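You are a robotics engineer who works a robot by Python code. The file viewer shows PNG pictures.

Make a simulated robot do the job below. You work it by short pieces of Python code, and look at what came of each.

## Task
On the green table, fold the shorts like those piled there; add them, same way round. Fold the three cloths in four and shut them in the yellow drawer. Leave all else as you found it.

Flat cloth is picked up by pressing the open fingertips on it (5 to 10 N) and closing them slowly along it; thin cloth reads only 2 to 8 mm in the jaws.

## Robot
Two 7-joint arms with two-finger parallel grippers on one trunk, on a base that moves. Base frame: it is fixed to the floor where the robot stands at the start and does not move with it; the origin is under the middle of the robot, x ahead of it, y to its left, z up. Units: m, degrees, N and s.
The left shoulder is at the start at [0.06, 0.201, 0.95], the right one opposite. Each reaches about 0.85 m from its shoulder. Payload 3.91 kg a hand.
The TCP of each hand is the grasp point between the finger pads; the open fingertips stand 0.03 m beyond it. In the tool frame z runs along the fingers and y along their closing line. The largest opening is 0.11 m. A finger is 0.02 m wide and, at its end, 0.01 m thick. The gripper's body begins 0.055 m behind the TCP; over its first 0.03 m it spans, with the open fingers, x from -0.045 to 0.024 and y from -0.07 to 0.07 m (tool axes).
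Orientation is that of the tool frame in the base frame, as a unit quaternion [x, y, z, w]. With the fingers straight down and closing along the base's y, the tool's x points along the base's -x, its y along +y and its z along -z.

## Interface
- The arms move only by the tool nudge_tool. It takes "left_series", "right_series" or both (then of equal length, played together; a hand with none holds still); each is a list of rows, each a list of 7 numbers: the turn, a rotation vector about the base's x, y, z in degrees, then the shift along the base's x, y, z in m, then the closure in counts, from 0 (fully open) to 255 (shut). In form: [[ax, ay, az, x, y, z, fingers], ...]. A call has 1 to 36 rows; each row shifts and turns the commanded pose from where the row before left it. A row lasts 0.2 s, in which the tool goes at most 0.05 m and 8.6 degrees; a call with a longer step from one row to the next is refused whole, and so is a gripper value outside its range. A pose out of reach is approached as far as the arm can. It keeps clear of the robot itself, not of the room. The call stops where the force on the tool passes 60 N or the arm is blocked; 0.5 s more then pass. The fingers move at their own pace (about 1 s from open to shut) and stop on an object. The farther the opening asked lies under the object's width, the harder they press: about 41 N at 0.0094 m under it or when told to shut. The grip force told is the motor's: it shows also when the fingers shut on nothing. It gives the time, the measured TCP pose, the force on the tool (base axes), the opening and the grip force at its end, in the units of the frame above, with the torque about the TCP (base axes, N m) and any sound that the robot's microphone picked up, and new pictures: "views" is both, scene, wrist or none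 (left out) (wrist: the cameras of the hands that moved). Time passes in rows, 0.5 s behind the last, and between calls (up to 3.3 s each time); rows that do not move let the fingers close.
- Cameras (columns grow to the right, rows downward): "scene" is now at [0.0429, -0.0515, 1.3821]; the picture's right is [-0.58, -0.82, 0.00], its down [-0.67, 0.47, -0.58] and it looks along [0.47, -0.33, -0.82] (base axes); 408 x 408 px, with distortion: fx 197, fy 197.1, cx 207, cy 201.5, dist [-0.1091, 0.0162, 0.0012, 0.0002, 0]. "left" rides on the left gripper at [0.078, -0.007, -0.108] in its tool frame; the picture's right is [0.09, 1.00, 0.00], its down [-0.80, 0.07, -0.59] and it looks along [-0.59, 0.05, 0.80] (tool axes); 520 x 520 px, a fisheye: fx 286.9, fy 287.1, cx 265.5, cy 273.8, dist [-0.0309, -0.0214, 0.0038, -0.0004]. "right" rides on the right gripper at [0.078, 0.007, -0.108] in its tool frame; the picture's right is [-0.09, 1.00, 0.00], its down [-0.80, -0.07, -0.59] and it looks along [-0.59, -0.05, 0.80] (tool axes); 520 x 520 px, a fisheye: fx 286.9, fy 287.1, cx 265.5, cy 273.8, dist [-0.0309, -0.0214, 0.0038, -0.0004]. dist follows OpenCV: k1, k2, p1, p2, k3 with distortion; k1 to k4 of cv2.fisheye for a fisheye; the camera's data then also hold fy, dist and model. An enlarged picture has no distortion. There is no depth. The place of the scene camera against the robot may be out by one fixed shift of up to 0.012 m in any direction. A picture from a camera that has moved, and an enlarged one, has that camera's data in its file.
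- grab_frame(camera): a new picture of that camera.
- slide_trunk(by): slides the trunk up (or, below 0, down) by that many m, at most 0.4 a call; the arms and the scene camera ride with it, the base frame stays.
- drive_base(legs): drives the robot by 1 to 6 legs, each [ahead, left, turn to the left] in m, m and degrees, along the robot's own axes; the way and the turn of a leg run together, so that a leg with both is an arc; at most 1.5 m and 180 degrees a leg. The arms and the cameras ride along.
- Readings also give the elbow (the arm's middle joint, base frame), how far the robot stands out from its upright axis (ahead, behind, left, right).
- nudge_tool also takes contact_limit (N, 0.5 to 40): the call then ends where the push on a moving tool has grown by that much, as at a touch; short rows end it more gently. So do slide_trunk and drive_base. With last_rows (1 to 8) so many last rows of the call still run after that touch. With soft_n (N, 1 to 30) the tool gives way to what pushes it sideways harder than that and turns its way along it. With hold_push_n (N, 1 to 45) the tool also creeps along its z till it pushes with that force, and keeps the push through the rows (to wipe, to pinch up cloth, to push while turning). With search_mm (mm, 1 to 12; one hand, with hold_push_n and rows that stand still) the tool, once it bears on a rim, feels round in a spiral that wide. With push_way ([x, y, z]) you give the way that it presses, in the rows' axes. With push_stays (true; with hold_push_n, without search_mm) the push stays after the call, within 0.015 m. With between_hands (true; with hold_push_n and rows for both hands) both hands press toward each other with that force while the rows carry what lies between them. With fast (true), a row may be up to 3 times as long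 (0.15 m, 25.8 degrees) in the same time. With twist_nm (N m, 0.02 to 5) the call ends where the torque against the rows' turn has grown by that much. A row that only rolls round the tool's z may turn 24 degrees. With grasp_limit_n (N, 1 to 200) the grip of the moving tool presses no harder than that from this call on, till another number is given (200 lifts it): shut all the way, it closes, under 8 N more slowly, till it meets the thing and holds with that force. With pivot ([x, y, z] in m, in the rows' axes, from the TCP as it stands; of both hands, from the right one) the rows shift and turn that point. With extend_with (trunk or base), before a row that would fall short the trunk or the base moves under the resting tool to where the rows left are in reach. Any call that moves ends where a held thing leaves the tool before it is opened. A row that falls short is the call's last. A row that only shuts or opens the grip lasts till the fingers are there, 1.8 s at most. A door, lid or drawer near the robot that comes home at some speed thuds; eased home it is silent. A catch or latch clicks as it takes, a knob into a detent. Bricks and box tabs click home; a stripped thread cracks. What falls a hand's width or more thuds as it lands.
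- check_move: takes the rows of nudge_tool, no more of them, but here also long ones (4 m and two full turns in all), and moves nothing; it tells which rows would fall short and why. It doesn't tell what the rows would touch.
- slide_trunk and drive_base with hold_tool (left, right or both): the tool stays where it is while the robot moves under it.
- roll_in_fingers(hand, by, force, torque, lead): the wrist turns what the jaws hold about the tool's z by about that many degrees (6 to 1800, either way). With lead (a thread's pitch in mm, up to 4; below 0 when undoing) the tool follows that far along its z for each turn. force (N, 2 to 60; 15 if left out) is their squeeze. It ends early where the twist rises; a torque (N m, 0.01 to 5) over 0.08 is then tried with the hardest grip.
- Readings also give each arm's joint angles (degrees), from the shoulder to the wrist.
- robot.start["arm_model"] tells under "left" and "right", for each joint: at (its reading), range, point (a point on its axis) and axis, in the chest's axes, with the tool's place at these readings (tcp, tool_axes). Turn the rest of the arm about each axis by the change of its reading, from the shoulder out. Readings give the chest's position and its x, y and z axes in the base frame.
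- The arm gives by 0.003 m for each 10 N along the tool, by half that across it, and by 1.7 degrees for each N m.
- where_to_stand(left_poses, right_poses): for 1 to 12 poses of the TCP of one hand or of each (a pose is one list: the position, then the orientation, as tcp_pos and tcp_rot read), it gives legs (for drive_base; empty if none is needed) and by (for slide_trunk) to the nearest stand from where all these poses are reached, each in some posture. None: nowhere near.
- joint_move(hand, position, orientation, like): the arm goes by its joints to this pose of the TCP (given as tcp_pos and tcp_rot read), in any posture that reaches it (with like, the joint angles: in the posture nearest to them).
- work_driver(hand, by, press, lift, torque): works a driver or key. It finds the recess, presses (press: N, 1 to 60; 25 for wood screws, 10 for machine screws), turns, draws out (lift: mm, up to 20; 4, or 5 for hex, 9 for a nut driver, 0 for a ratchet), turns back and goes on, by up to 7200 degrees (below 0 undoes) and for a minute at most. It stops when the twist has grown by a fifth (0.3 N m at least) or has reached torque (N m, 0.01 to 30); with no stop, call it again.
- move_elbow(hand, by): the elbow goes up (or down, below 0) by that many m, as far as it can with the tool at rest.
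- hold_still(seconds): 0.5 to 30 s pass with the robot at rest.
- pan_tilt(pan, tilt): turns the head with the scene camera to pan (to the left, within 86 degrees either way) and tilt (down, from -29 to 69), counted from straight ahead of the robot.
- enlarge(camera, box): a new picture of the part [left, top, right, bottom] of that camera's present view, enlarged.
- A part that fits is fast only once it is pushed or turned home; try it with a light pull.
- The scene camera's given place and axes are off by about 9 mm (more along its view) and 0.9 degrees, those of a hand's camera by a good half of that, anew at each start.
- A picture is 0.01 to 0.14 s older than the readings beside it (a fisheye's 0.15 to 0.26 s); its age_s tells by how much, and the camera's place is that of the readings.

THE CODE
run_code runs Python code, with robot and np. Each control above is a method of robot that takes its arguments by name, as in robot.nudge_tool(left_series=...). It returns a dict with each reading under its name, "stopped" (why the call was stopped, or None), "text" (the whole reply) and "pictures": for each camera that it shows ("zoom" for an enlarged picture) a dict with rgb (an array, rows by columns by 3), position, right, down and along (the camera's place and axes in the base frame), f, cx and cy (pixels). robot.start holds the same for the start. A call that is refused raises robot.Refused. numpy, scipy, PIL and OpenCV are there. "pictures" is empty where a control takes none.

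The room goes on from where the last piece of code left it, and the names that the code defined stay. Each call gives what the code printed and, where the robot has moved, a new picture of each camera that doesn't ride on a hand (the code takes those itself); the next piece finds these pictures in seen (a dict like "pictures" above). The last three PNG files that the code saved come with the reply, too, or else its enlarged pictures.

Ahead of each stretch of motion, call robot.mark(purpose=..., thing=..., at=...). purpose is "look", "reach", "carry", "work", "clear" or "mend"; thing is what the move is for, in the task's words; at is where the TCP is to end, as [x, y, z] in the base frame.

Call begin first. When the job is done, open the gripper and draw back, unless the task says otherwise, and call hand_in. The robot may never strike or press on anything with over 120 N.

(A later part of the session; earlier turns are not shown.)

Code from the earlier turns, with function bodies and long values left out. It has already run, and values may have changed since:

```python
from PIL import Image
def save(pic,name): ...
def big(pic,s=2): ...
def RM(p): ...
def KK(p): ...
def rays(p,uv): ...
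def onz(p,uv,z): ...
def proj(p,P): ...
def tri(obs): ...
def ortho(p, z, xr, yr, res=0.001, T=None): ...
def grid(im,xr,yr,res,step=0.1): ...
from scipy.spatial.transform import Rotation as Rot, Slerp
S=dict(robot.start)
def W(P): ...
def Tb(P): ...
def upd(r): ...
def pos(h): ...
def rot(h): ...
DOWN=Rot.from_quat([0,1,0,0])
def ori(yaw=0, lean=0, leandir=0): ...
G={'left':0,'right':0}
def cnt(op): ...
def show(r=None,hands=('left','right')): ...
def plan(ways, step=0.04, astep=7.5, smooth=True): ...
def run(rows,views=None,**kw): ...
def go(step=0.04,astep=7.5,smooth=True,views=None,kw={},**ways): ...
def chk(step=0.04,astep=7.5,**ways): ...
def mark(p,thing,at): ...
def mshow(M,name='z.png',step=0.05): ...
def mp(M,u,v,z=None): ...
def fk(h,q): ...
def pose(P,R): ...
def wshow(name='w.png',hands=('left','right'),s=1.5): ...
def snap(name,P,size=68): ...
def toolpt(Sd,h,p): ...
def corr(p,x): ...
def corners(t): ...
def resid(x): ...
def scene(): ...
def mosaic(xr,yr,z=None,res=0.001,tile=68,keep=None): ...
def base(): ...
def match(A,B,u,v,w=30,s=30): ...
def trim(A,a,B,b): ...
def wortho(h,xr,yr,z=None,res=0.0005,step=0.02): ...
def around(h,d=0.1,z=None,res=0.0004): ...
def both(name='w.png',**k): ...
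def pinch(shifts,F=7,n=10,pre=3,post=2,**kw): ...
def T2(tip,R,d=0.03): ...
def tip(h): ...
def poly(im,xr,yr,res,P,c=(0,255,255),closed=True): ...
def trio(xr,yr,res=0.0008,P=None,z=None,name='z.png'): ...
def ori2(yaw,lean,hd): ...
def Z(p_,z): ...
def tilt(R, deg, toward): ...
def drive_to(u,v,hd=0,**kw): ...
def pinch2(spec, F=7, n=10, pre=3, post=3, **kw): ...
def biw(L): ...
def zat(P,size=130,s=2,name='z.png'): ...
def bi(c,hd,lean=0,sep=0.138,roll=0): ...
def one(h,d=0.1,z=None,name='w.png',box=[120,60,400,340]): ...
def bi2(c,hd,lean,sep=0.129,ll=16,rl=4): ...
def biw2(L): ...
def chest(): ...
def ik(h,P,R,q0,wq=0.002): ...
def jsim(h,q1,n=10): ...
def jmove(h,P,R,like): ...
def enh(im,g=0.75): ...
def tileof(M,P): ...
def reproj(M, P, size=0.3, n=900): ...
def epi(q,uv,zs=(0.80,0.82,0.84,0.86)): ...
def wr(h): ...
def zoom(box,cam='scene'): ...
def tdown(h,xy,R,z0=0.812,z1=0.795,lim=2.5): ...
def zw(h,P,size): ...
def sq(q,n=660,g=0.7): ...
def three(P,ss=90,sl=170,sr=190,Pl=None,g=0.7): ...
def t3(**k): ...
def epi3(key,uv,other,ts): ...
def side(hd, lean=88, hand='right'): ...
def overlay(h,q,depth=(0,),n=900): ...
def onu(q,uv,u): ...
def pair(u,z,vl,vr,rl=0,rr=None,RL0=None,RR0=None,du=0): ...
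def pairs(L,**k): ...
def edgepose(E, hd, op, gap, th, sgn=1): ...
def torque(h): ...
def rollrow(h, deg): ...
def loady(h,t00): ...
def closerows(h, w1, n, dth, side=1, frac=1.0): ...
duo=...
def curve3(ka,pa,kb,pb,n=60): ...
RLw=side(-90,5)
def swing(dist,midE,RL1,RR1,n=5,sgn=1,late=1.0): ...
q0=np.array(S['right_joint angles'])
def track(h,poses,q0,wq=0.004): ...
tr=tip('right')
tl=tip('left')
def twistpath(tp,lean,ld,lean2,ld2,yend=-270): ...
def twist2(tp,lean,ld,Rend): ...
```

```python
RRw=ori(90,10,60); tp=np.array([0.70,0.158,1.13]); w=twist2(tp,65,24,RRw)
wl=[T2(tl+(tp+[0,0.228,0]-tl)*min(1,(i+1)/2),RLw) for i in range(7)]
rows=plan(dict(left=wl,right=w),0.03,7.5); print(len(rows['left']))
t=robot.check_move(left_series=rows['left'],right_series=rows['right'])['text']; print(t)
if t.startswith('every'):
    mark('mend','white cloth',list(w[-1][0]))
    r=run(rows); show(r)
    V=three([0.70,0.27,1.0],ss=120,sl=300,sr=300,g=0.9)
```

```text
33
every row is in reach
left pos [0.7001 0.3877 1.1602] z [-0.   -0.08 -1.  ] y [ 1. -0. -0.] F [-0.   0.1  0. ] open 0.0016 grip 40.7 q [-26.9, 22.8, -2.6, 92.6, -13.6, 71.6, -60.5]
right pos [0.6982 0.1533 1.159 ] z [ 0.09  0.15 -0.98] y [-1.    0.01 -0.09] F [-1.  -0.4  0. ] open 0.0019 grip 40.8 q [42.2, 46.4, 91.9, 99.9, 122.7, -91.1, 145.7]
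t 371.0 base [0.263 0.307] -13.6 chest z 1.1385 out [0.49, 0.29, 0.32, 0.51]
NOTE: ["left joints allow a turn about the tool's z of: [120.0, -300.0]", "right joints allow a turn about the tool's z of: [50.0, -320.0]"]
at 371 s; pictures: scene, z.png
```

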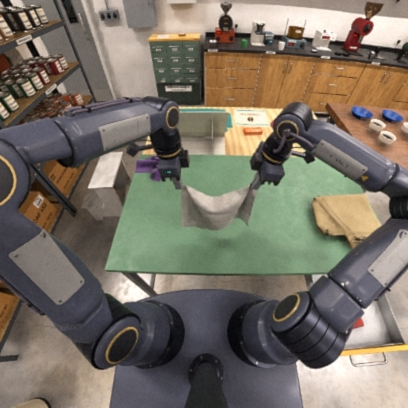

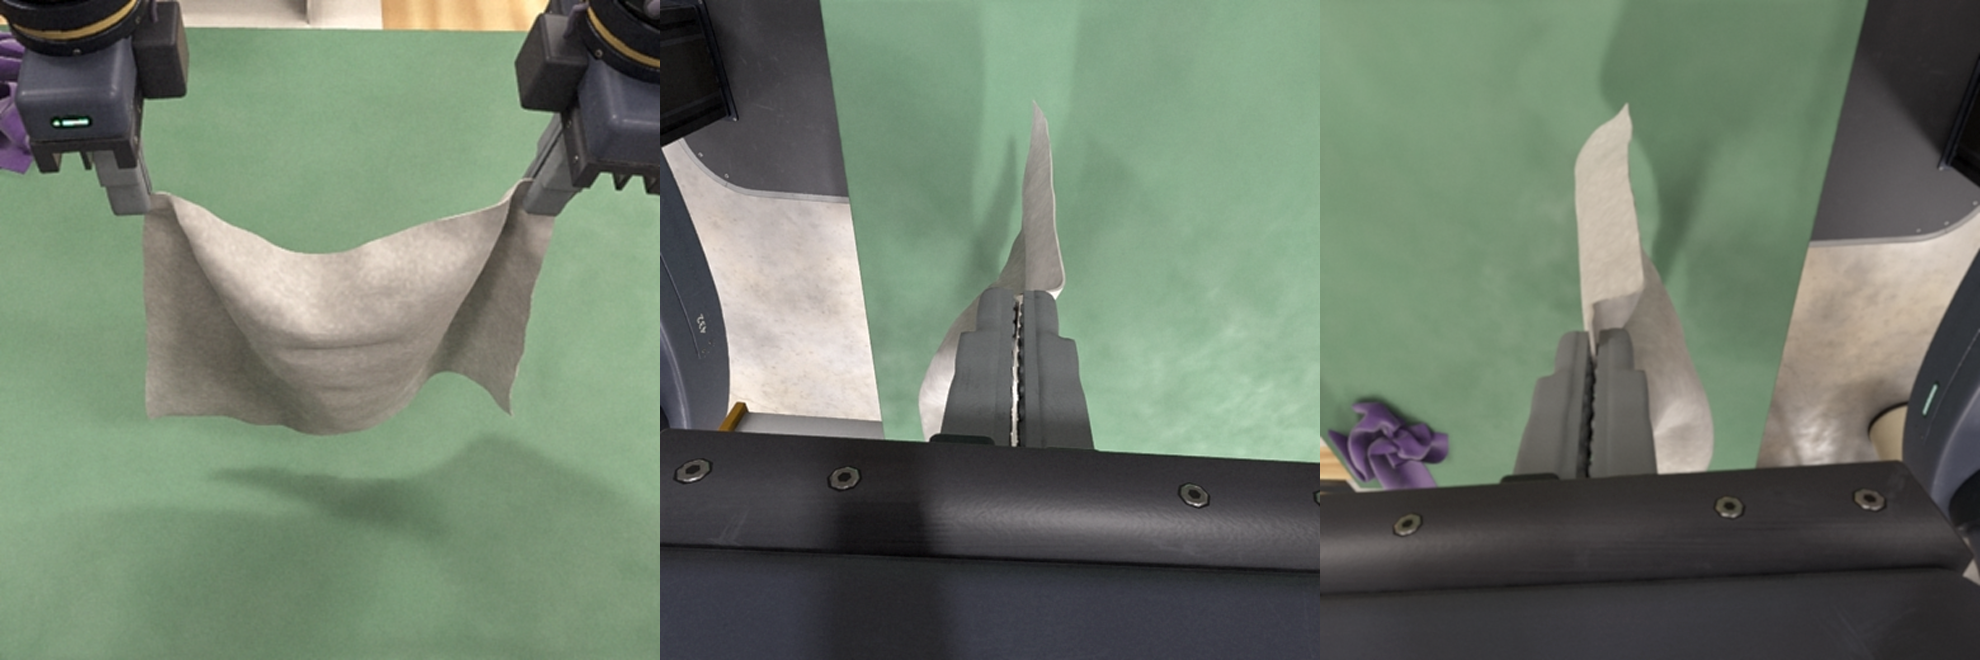

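```python
mark('work','white cloth',list(T2([0.69,0.398,1.115],RLw)[0]))
r=go(left=[T2([0.69,0.398,1.115],RLw)],right=[T2([0.69,0.146,1.113],RRw)],step=0.006,smooth=False); show(r)
V=three([0.69,0.27,0.99],ss=120,sl=300,sr=300,g=0.9)
```

```text
left pos [0.6904 0.4009 1.1447] z [-0.   -0.09 -1.  ] y [ 1. -0. -0.] F [ 0.  -0.2  0.2] open 0.0016 grip 41.1 q [-25.3, 21.0, -3.0, 97.1, -13.6, 68.3, -61.8]
right pos [0.6875 0.1419 1.1423] z [ 0.09  0.15 -0.98] y [-1.    0.01 -0.09] F [-0.9 -0.3  0.3] open 0.0019 grip 40.3 q [46.5, 46.5, 92.9, 104.0, 122.3, -88.9, 145.5]
t 372.7 base [0.263 0.307] -13.6 chest z 1.1385 out [0.48, 0.29, 0.33, 0.52]
NOTE: ["left joints allow a turn about the tool's z of: [120.0, -300.0]", "right joints allow a turn about the tool's z of: [50.0, -320.0]"]
at 373 s; pictures: scene, z.png
```

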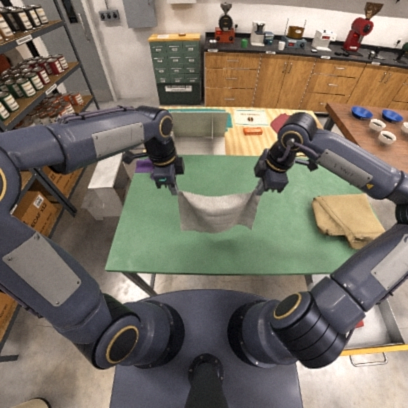

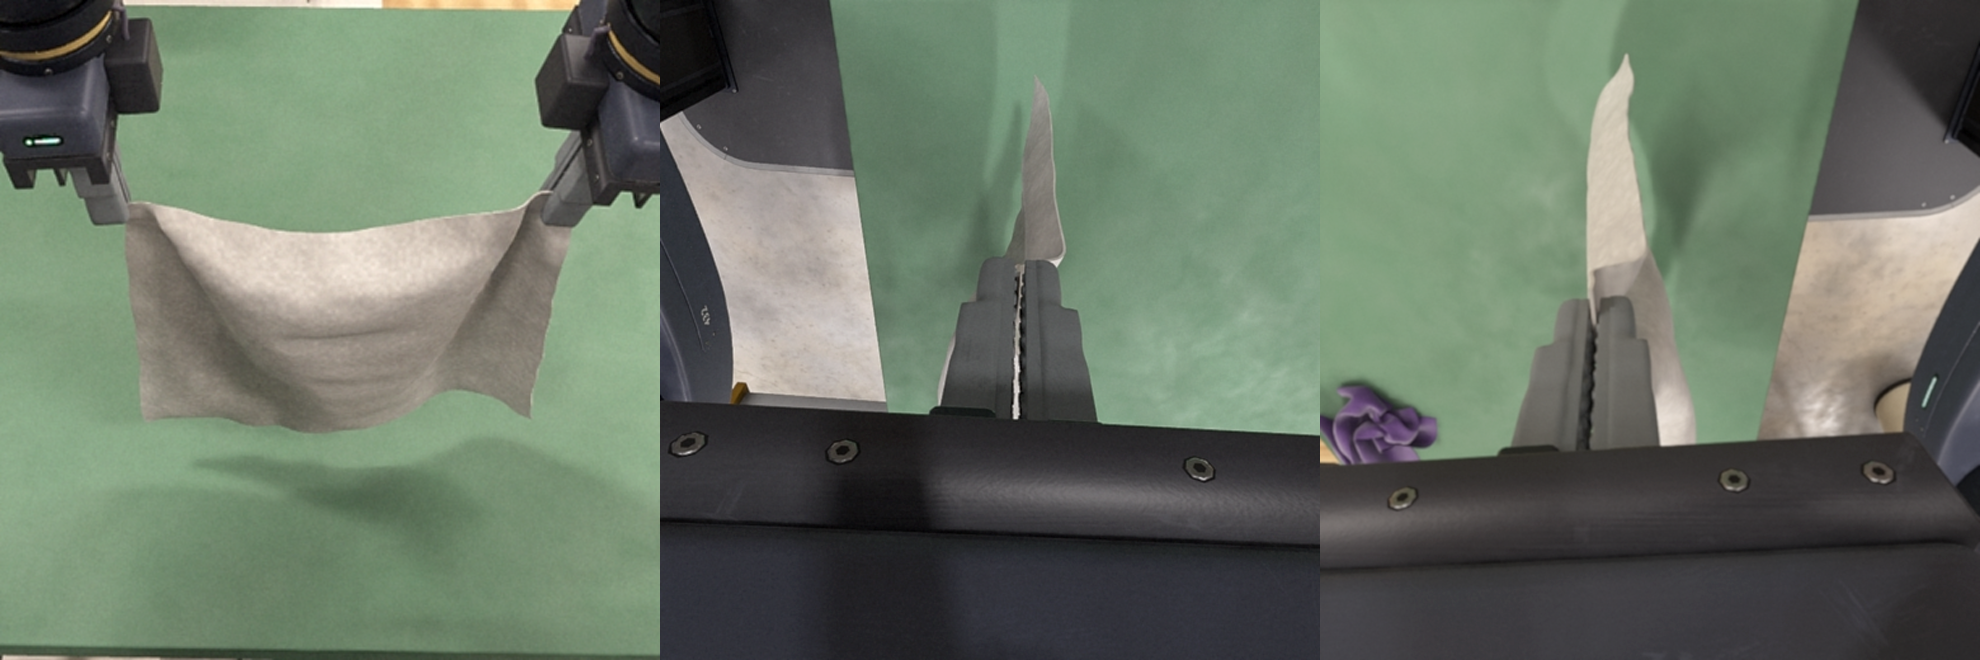

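```python
cl=t3(s=(143,418),l=(1037,75)); cr=t3(s=(532,418),r=(1626,53)); print(tip('left'),tip('right'),np.linalg.norm(cl-tip('left')),np.linalg.norm(cr-tip('right')),np.linalg.norm(cl-cr))
```

```text
[0.6994 0.4072 0.8454] [0.0008 0.0008]
[0.6883 0.1139 0.8686] [0.0031 0.0031]
[0.69027292 0.39820031 1.11482585] [0.69012143 0.14643574 1.11276281] 0.26968995128223827 0.24628416786484747 0.2943771273095235
at 373 s; pictures: none, as the robot has not moved
```

```python
L=[(0.70,1.078),(0.735,1.045),(0.80,0.98),(0.865,0.922)]
wl=[T2([u,0.402,z],RLw) for u,z in L]; wr_=[T2([u,0.141,z-0.015],RRw) for u,z in L]
t=chk(0.02,5,left=wl,right=wr_); print(t)
if t.startswith('every'):
    mark('work','white cloth',list(wl[-1][0]))
    r=go(left=wl,right=wr_,step=0.018); show(r)
    trio((0.62,0.94),(0.05,0.49),res=0.0007,z=0.803)
```

```text
every row is in reach
left pos [0.8641 0.4049 0.9523] z [ 0.   -0.08 -1.  ] y [1. 0. 0.] F [-0.   0.1 -0.1] open 0.0016 grip 41.3 q [-12.0, 59.5, -5.2, 66.5, -12.9, 57.0, -73.5]
right pos [0.8617 0.1361 0.9361] z [ 0.09  0.15 -0.98] y [-1.    0.01 -0.09] F [-1.  -0.4  0.3] open 0.0019 grip 40.9 q [32.6, 74.9, 68.1, 74.7, 98.7, -76.5, 128.4]
t 376.8 base [0.263 0.307] -13.6 chest z 1.1382 out [0.66, 0.29, 0.29, 0.47]
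NOTE: ["left joints allow a turn about the tool's z of: [110.0, -280.0]", "right joints allow a turn about the tool's z of: [40.0, -300.0]"]
at 377 s; pictures: scene, z.png
```

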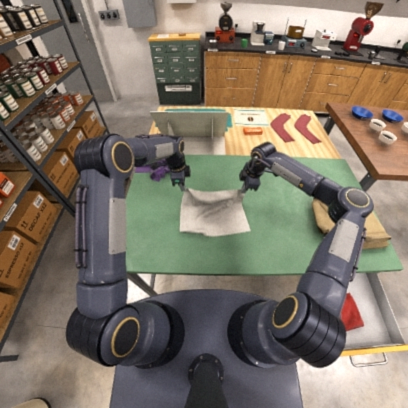

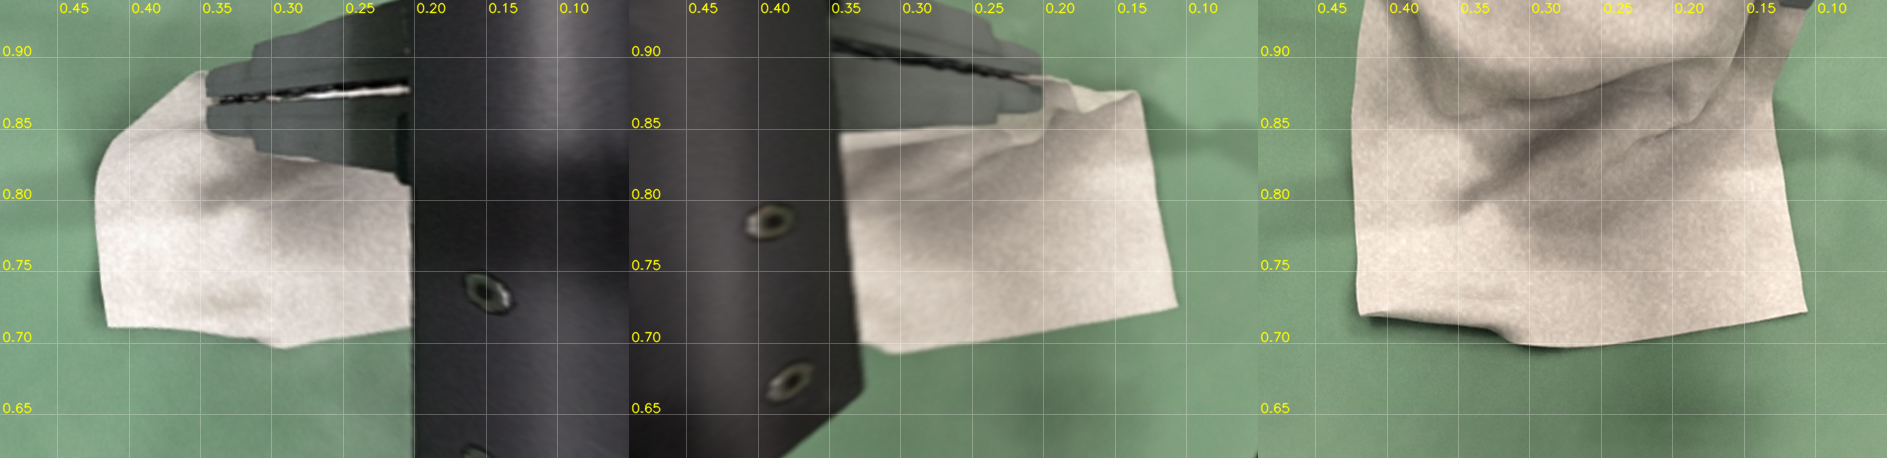

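```python
a=zat([0.715,0.36,0.803],36,name=None); b=zw('left',[0.715,0.36,0.803],130); c=zat([0.80,0.27,0.84],100,name=None)
Image.fromarray(np.hstack([sq(a,660,1.0),sq(b,660,1.3),sq(c,660,1.0)])).save('w.png')
```

```text
at 377 s; pictures: w.png
```

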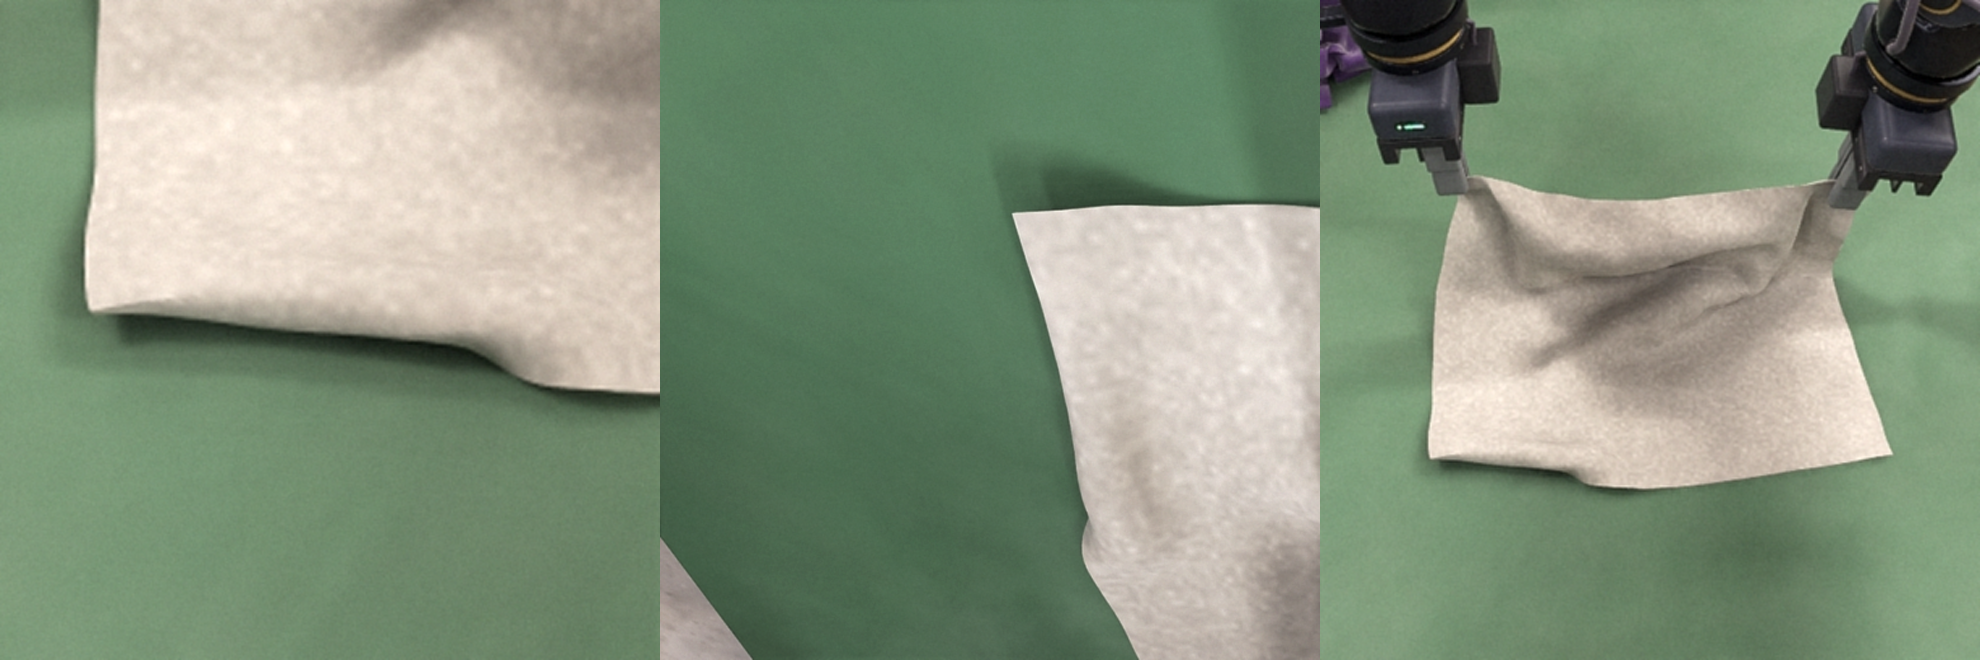

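```python
mark('work','white cloth',list(T2([0.90,0.409,0.925],RLw)[0]))
r=go(left=[T2([0.90,0.409,0.925],RLw)],right=[T2([0.90,0.136,0.912],RRw)],step=0.012); show(r)
trio((0.64,0.96),(0.05,0.49),res=0.0007,z=0.803)
c=zat([0.83,0.27,0.84],100,name=None); Image.fromarray(sq(c,800,1.0)).save('w.png')
```

```text
left pos [0.8998 0.4112 0.9543] z [ 0.   -0.09 -1.  ] y [1. 0. 0.] F [-0.1 -0.2  0. ] open 0.0016 grip 40.6 q [-9.9, 64.6, -4.3, 54.5, -12.3, 63.4, -76.3]
right pos [0.8975 0.1318 0.9418] z [ 0.08  0.16 -0.98] y [-1.    0.01 -0.08] F [-0.8  0.1  0.4] open 0.0019 grip 41.1 q [27.8, 76.7, 67.8, 63.0, 100.3, -78.8, 121.7]
t 378.4 base [0.263 0.307] -13.6 chest z 1.1382 out [0.69, 0.29, 0.29, 0.44]
NOTE: ["left joints allow a turn about the tool's z of: [110.0, -270.0]", "right joints allow a turn about the tool's z of: [50.0, -290.0]"]
at 379 s; pictures: scene, z.png, w.png
```

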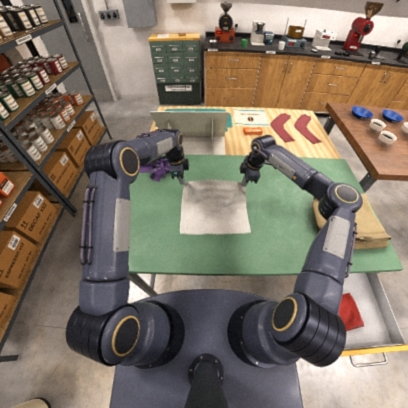

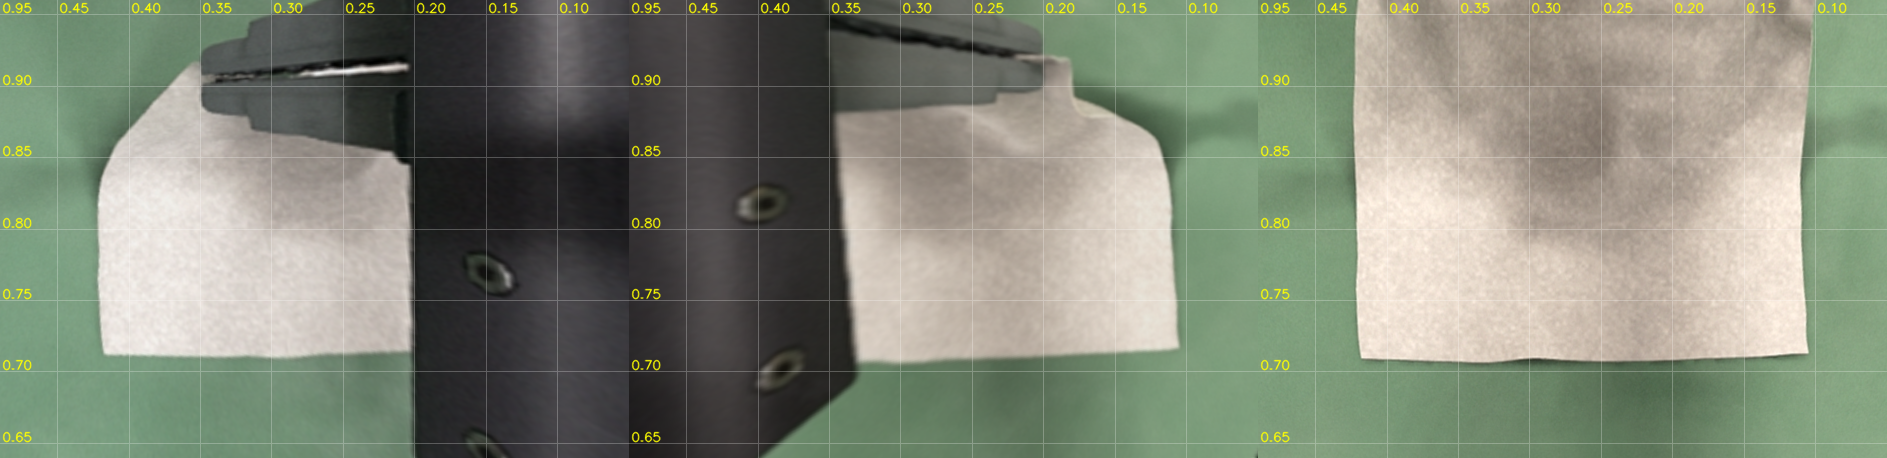

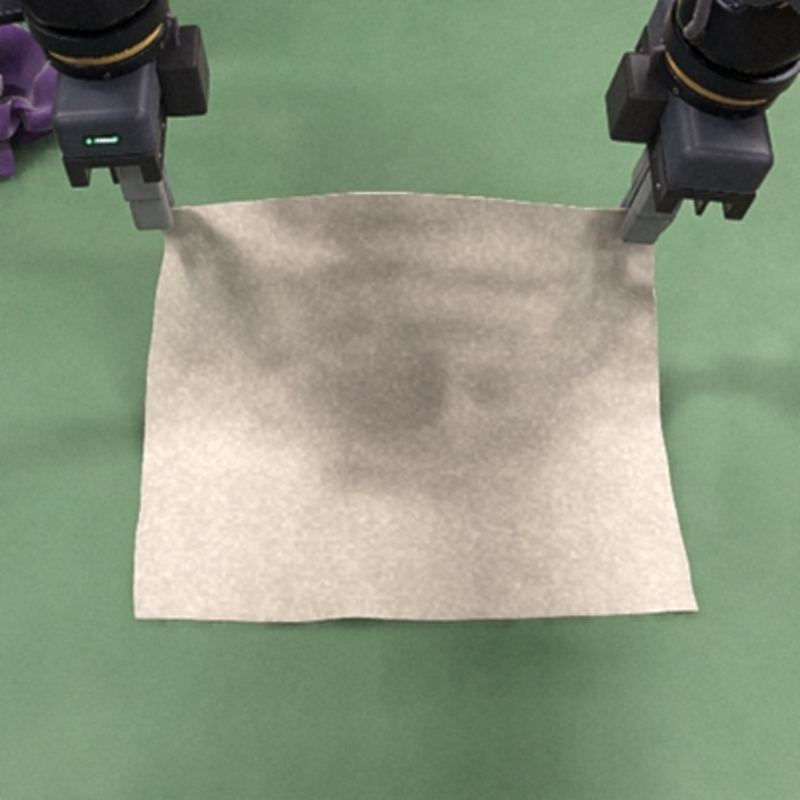

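```python
RL2=tilt(RLw,18,0); RR2=tilt(RRw,14,0)
PL=[(0.86,0.927),(0.81,0.917),(0.766,0.882),(0.736,0.842),(0.726,0.818)]
PR=[(0.86,0.912),(0.815,0.903),(0.777,0.872),(0.75,0.838),(0.740,0.818)]
sL=Slerp([0,1],Rot.concatenate([RLw,RL2])); sR=Slerp([0,1],Rot.concatenate([RRw,RR2]))
wl=[T2([u,0.408,z],sL((i+1)/5)) for i,(u,z) in enumerate(PL)]; wr_=[T2([u,0.134,z],sR((i+1)/5)) for i,(u,z) in enumerate(PR)]
t=chk(0.02,5,left=wl,right=wr_); print(t)
if t.startswith('every'):
    mark('work','white cloth',list(wl[-1][0]))
    r=go(left=wl,right=wr_,step=0.016); show(r)
    trio((0.64,0.96),(0.05,0.49),res=0.0007,z=0.803)
    c=zat([0.78,0.27,0.81],100,name=None); Image.fromarray(sq(c,900,1.0)).save('w.png')
```

```text
every row is in reach
left pos [0.717  0.4105 0.8464] z [ 0.3  -0.09 -0.95] y [ 0.95 -0.    0.3 ] F [0.1 0.2 0. ] open 0.0016 grip 40.7 q [-27.4, 60.0, -24.1, 114.5, -18.3, -5.9, -58.4]
right pos [0.7299 0.13   0.846 ] z [ 0.32  0.15 -0.93] y [-0.95  0.01 -0.33] F [-1.5 -0.8  1.1] open 0.0019 grip 41.6 q [51.5, 75.5, 57.7, 114.3, 64.7, -56.9, 159.0]
t 382.1 base [0.263 0.307] -13.6 chest z 1.1407 out [0.5, 0.29, 0.29, 0.54]
NOTE: ["left joints allow a turn about the tool's z of: [210.0, -360.0]", "right joints allow a turn about the tool's z of: [40.0, -360.0]"]
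at 382 s; pictures: scene, z.png, w.png
```

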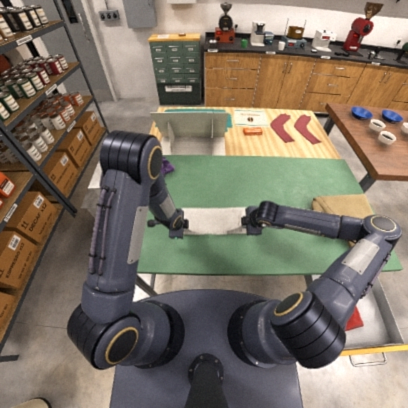

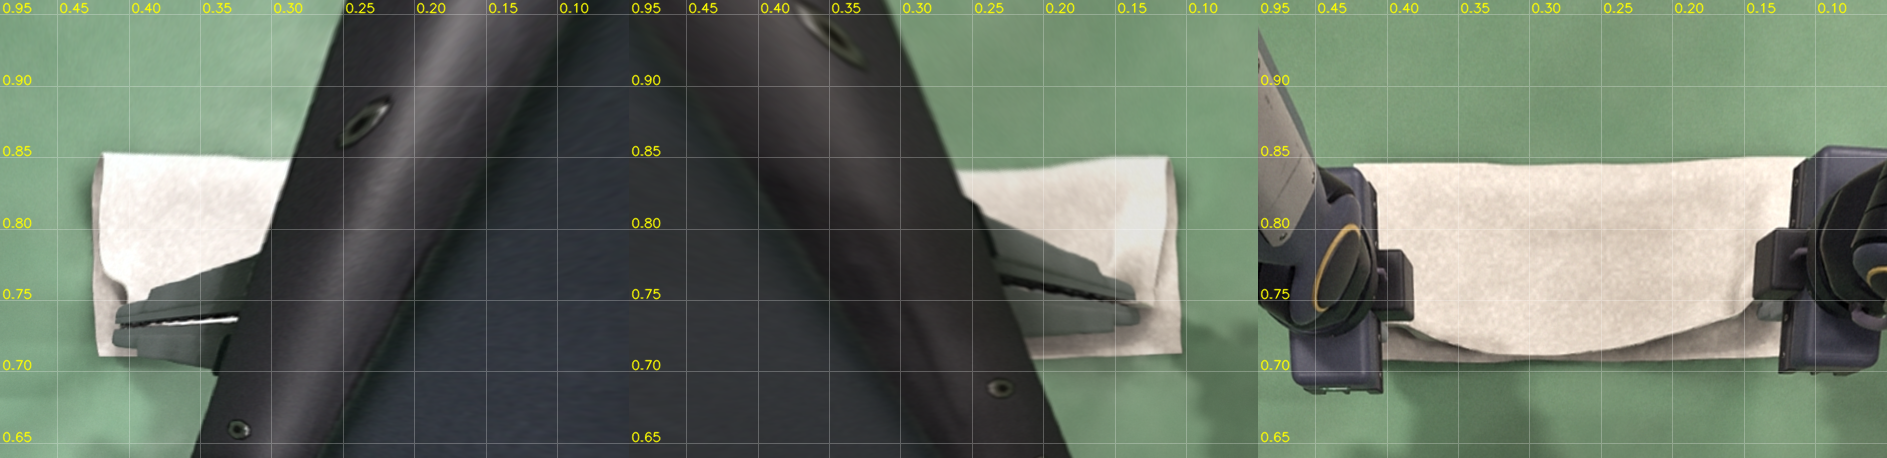

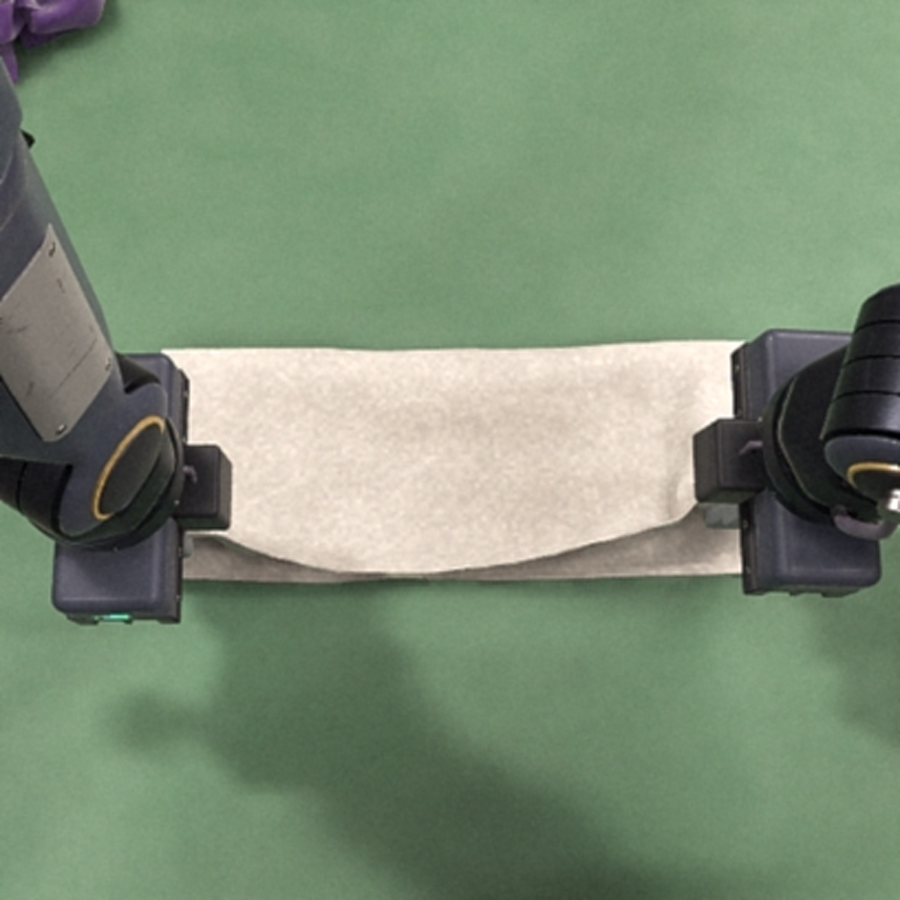

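```python
mark('clear','white cloth',list(T2([0.69,0.412,0.812],RL2)[0]))
def rel(v,u,R,v2): return [T2([u-0.003,v,0.810],R),T2([u-0.003,v,0.8105],R)+(cnt(0.014),),T2([u-0.003,v,0.8105],R),T2([u-0.004,v,0.8105],R),T2([0.692,v2,0.811],R)]
r=go(left=rel(0.410,0.726,RL2,0.412),right=rel(0.132,0.738,RR2,0.130),step=0.009,smooth=False); show(r)
trio((0.64,0.96),(0.05,0.49),res=0.0007,z=0.803)
```

```text
left pos [0.6828 0.4145 0.8398] z [ 0.31 -0.09 -0.95] y [0.95 0.   0.31] F [0.  0.4 0. ] open 0.0138 grip 0.1 q [-30.0, 60.7, -26.3, 121.2, -16.8, -13.2, -58.2]
right pos [0.683  0.1253 0.8389] z [ 0.32  0.15 -0.94] y [-0.95  0.   -0.32] F [-1.  -0.9  1. ] open 0.0138 grip 0.0 q [56.4, 75.3, 56.5, 123.0, 58.7, -58.2, 163.9]
t 384.8 base [0.263 0.307] -13.6 chest z 1.1381 out [0.46, 0.29, 0.3, 0.56]
NOTE: ["left joints allow a turn about the tool's z of: [200.0, -360.0]", "right joints allow a turn about the tool's z of: [40.0, -360.0]"]
at 385 s; pictures: scene, z.png
```

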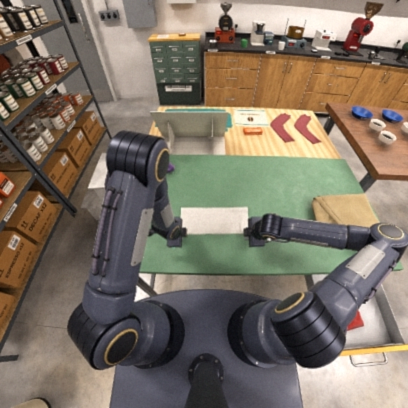

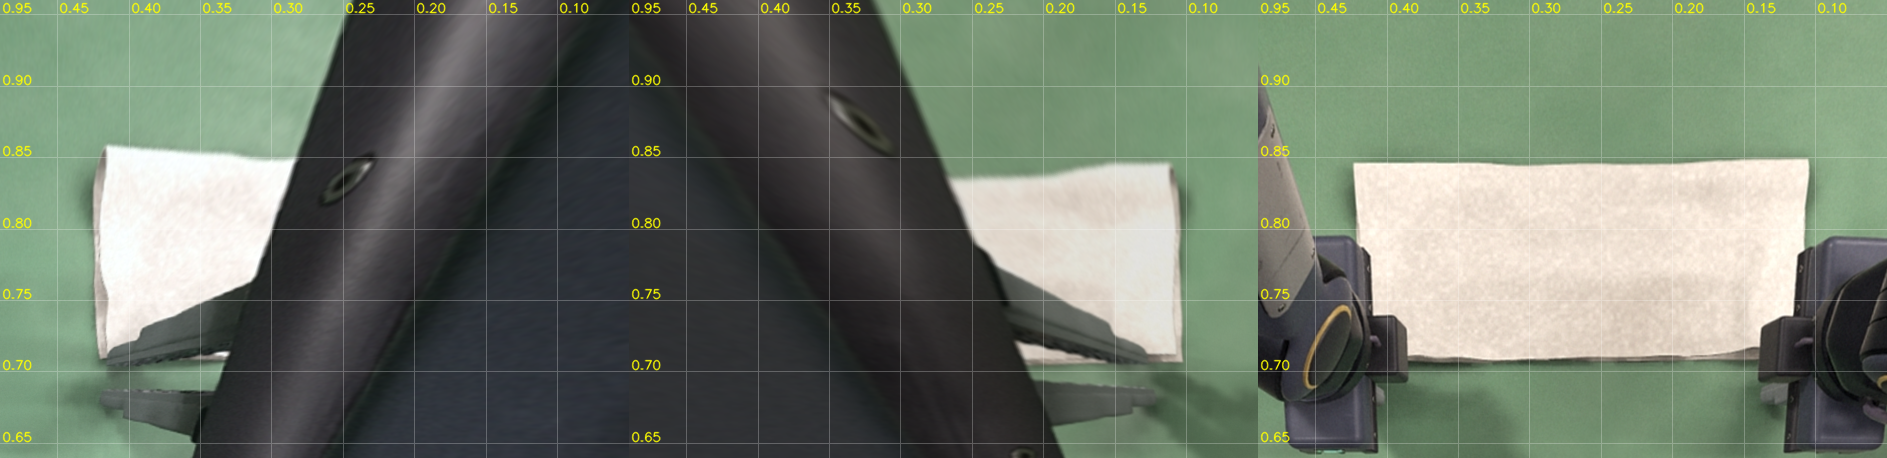

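```python
E=[0.777,0.105]; c,RE=edgepose(E,90,0.035,0.003,2.3,sgn=-1)
wr_=[T2([0.688,0.128,0.84],RR2),T2([0.73,0.12,0.87],ori(130,8,30))+(cnt(0.035),),T2([c[0],c[1],0.83],RE)]
wl=[T2([0.688,0.414,0.84],RL2),T2([0.68,0.48,0.92],ori(-50,5,0)),T2([0.70,0.60,0.98],ori(-5))]
print(chk(0.04,7,left=wl,right=wr_))
carry=[T2([c[0],c[1],0.803],RE),T2([0.76,0.2,0.95],ori(180)),T2([0.72,0.22,1.12],ori(215)),T2([0.68,0.15,1.13],ori(290)),T2([0.62,0.12,1.13],ori(360))]
print(chk(0.05,8,right=wr_+carry))
mark('reach','white cloth',list(wr_[-1][0]))
r=go(left=wl,right=wr_,step=0.035,astep=7.5); show(r)
duo('right',(0.68,0.88),(0.04,0.24),0.803,res=0.0003)
```

```text
every row is in reach
every row is in reach
left pos [0.7011 0.6001 1.0091] z [-0.    0.01 -1.  ] y [0.09 1.   0.01] F [-0.2 -0.4 -0.2] open 0.0138 grip 0.1 q [-26.4, 32.6, -47.1, 105.6, 5.1, 45.5, -23.3]
right pos [0.7764 0.1185 0.8602] z [-0.    0.04 -1.  ] y [-0.   -1.   -0.04] F [-1.1 -0.3  0.4] open 0.0348 grip 0.0 q [38.0, 73.7, 57.1, 90.8, 95.2, -70.9, 48.8]
t 388.7 base [0.263 0.307] -13.6 chest z 1.1377 out [0.62, 0.29, 0.35, 0.5]
NOTE: ["left joints allow a turn about the tool's z of: [180.0, -240.0]", "right joints allow a turn about the tool's z of: [120.0, -220.0]"]
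at 389 s; pictures: scene, z.png
```

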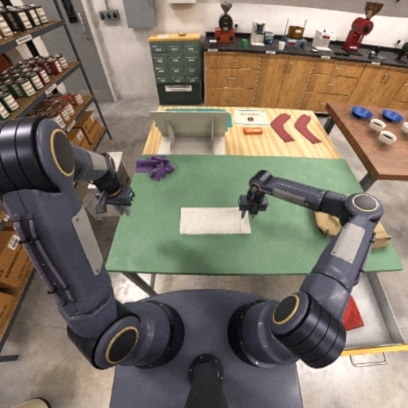

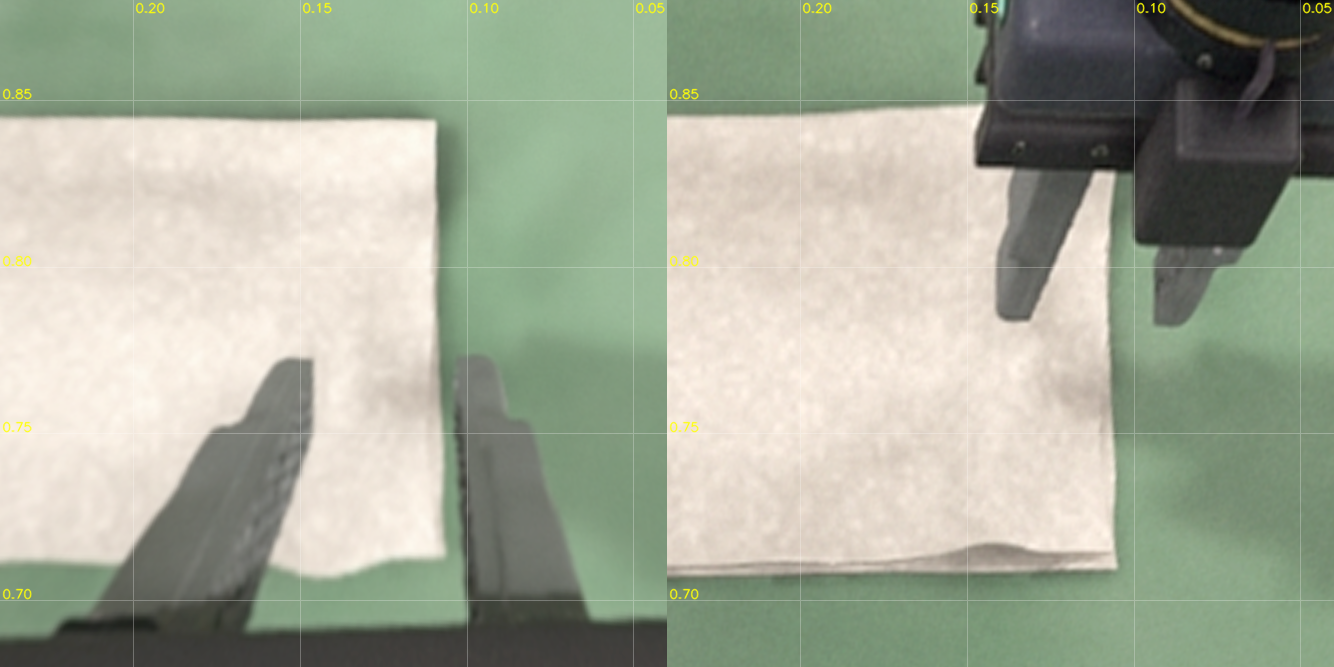

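```python
c,RE=edgepose([0.777,0.108],90,0.035,0.003,2.0,sgn=-1)
mark('reach','white cloth',list(T2([c[0],c[1],0.802],RE)[0]))
t00=torque('right').copy()
r=tdown('right',c,RE,z0=0.810); print(tip('right'))
r=run({'right':[[0,0,0,0,0,0,G['right']]]*4},hold_push_n=10,push_way=[0,0,-1]); show(r,('right',)); print(tip('right'),'loady',loady('right',t00))
```

```text
[0.77749222 0.12214958 0.80111944]
right pos [0.7777 0.1212 0.8306] z [-0.    0.04 -1.  ] y [ 0.   -1.   -0.04] F [-1.7 -1.2  9.8] open 0.0348 grip 0.1 q [37.2, 76.7, 54.2, 88.9, 92.9, -68.4, 48.5]
t 391.9 base [0.263 0.307] -13.6 chest z 1.1378 out [0.62, 0.29, 0.35, 0.49]
NOTE: ["right joints allow a turn about the tool's z of: [120.0, -220.0]"]
[0.77761854 0.12233683 0.80062172] loady -0.015384168947281519
at 392 s; pictures: scene
```

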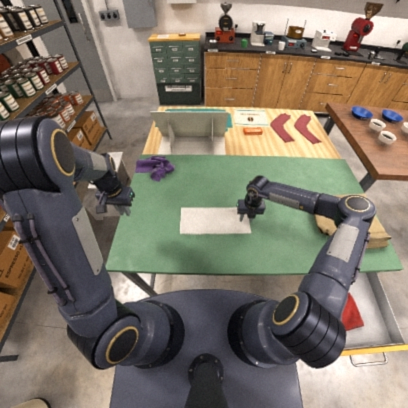

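```python
mark('work','white cloth',list(T2([0.777,0.138,0.802],RE)[0]))
z=[0,0,0,0,0,0,G['right']]
r=run({'right':[rollrow('right',1.0),z,z]},hold_push_n=10,push_way=[0,0,-1]); ly=loady('right',t00); print('loady',ly,tip('right'))
if ly>-0.003:
    rows=closerows('right',0.017,5,1.0,side=-1); r=run({'right':rows+[[0,0,0,0,0,0,rows[-1][6]]]},hold_push_n=10,push_way=[0,0,-1]); show(r,('right',)); print('loady',loady('right',t00))
a=zw('right',tip('right'),150); b=zat(tip('right'),36,name=None)
Image.fromarray(np.hstack([sq(a,800,1.1),sq(b,800,1.0)])).save('w.png')
```

```text
loady 0.01987772944088523 [0.7776353  0.12238044 0.80073181]
right pos [0.7783 0.1283 0.8307] z [-0.    0.07 -1.  ] y [ 0.   -1.   -0.07] F [-2.  -3.1  9.9] open 0.0165 grip 0.0 q [37.2, 77.2, 54.7, 88.7, 93.6, -67.8, 48.1]
t 394.1 base [0.263 0.307] -13.6 chest z 1.1378 out [0.62, 0.29, 0.35, 0.49]
NOTE: ["right joints allow a turn about the tool's z of: [120.0, -220.0]"]
loady -0.0017614398143896625
at 394 s; pictures: scene, w.png
```

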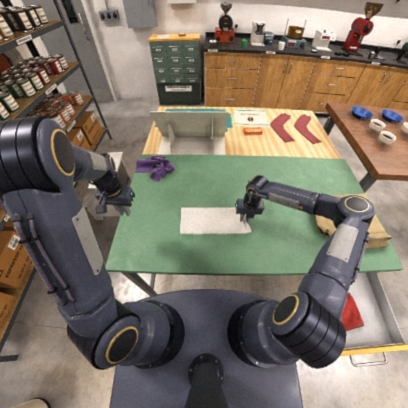

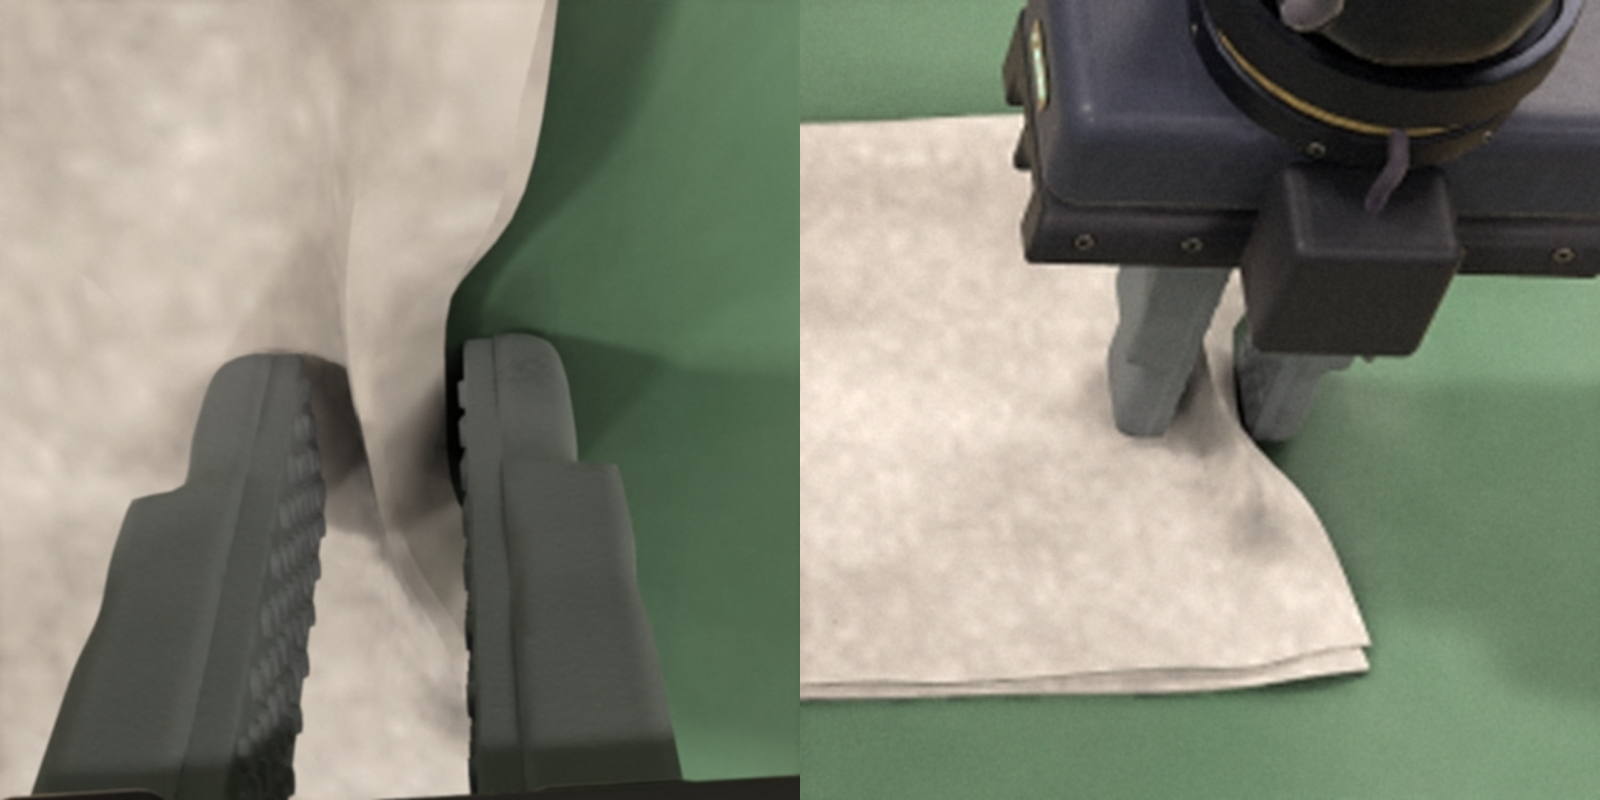

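```python
rows=closerows('right',0,4,3.0,side=-1); r=run({'right':rows+[[0,0,0,0,0,0,255.]]*2},hold_push_n=10,push_way=[0,0,-1]); show(r,('right',)); print(tip('right'))
a=zw('right',tip('right'),150); b=zat(tip('right'),36,name=None)
Image.fromarray(np.hstack([sq(a,800,1.1),sq(b,800,1.0)])).save('w.png')
```

```text
right pos [0.778  0.1304 0.8309] z [ 0.    0.11 -0.99] y [ 0.   -0.99 -0.11] F [-0.4 -7.9 10.6] open 0.0065 grip 12.5 q [38.6, 77.5, 55.7, 89.1, 94.4, -66.3, 47.2]
t 395.5 base [0.263 0.307] -13.6 chest z 1.1377 out [0.62, 0.29, 0.35, 0.5]
NOTE: ["right joints allow a turn about the tool's z of: [160.0, -210.0]"]
[0.7781352  0.13376266 0.80108518]
at 396 s; pictures: scene, w.png
```

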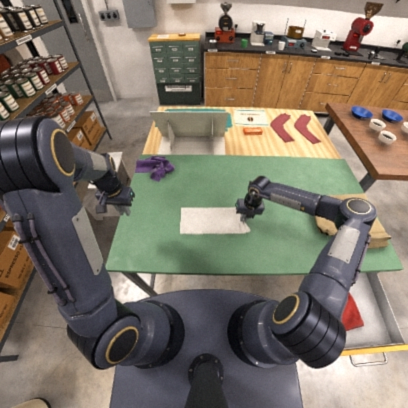

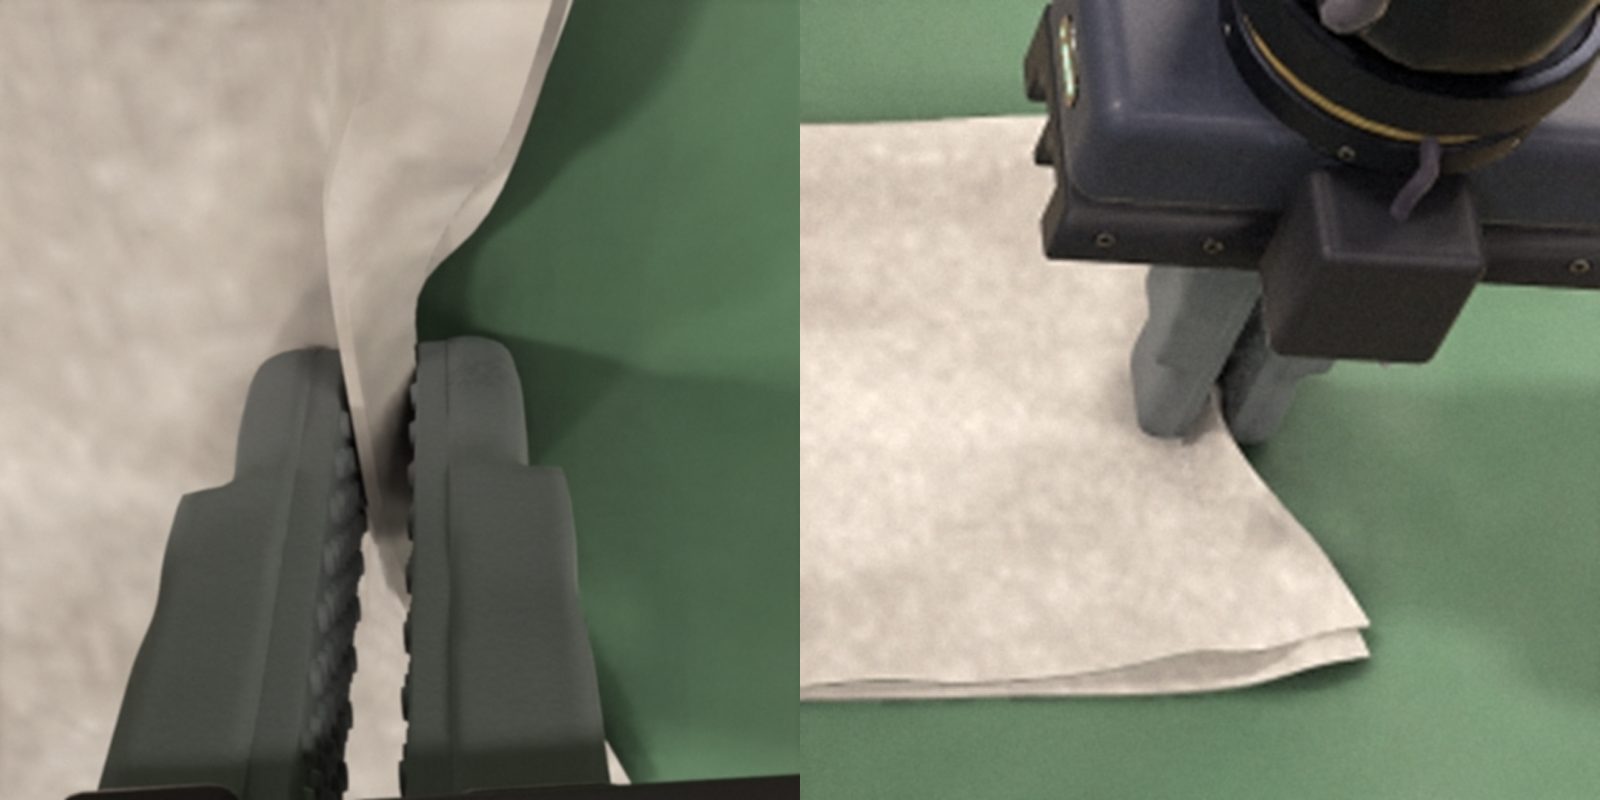

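```python
mark('carry','white cloth',[0.778,0.16,0.90])
t1=tip('right'); R_=rot('right')
r=run({'right':[[0,0,0,0,0,0.0008,255.],[0,0,0,0,0,0,255.],[0,0,0,0,0,0,255.]]}); print(S['right_opening'],S['right_finger_force'])
r=go(right=[T2(t1+[0,0.002,0.015],R_),T2([0.778,0.155,0.875],ori(180))],step=[0.006,0.018]); show(r,('right',))
a=zw('right',tip('right')+[0,0.03,-0.03],260); b=zat([0.778,0.23,0.83],80,name=None)
Image.fromarray(np.hstack([sq(a,800,1.1),sq(b,800,1.0)])).save('w.png')
```

```text
0.0062 10.9
right pos [0.7773 0.1573 0.9027] z [-0.    0.01 -1.  ] y [-0.   -1.   -0.01] F [-0.6  0.3 -0.4] open 0.0043 grip 40.7 q [31.0, 70.7, 58.5, 91.1, 98.5, -75.4, 53.7]
t 398.1 base [0.263 0.307] -13.6 chest z 1.1371 out [0.62, 0.29, 0.35, 0.47]
NOTE: ["right joints allow a turn about the tool's z of: [120.0, -220.0]"]
at 398 s; pictures: scene, w.png
```

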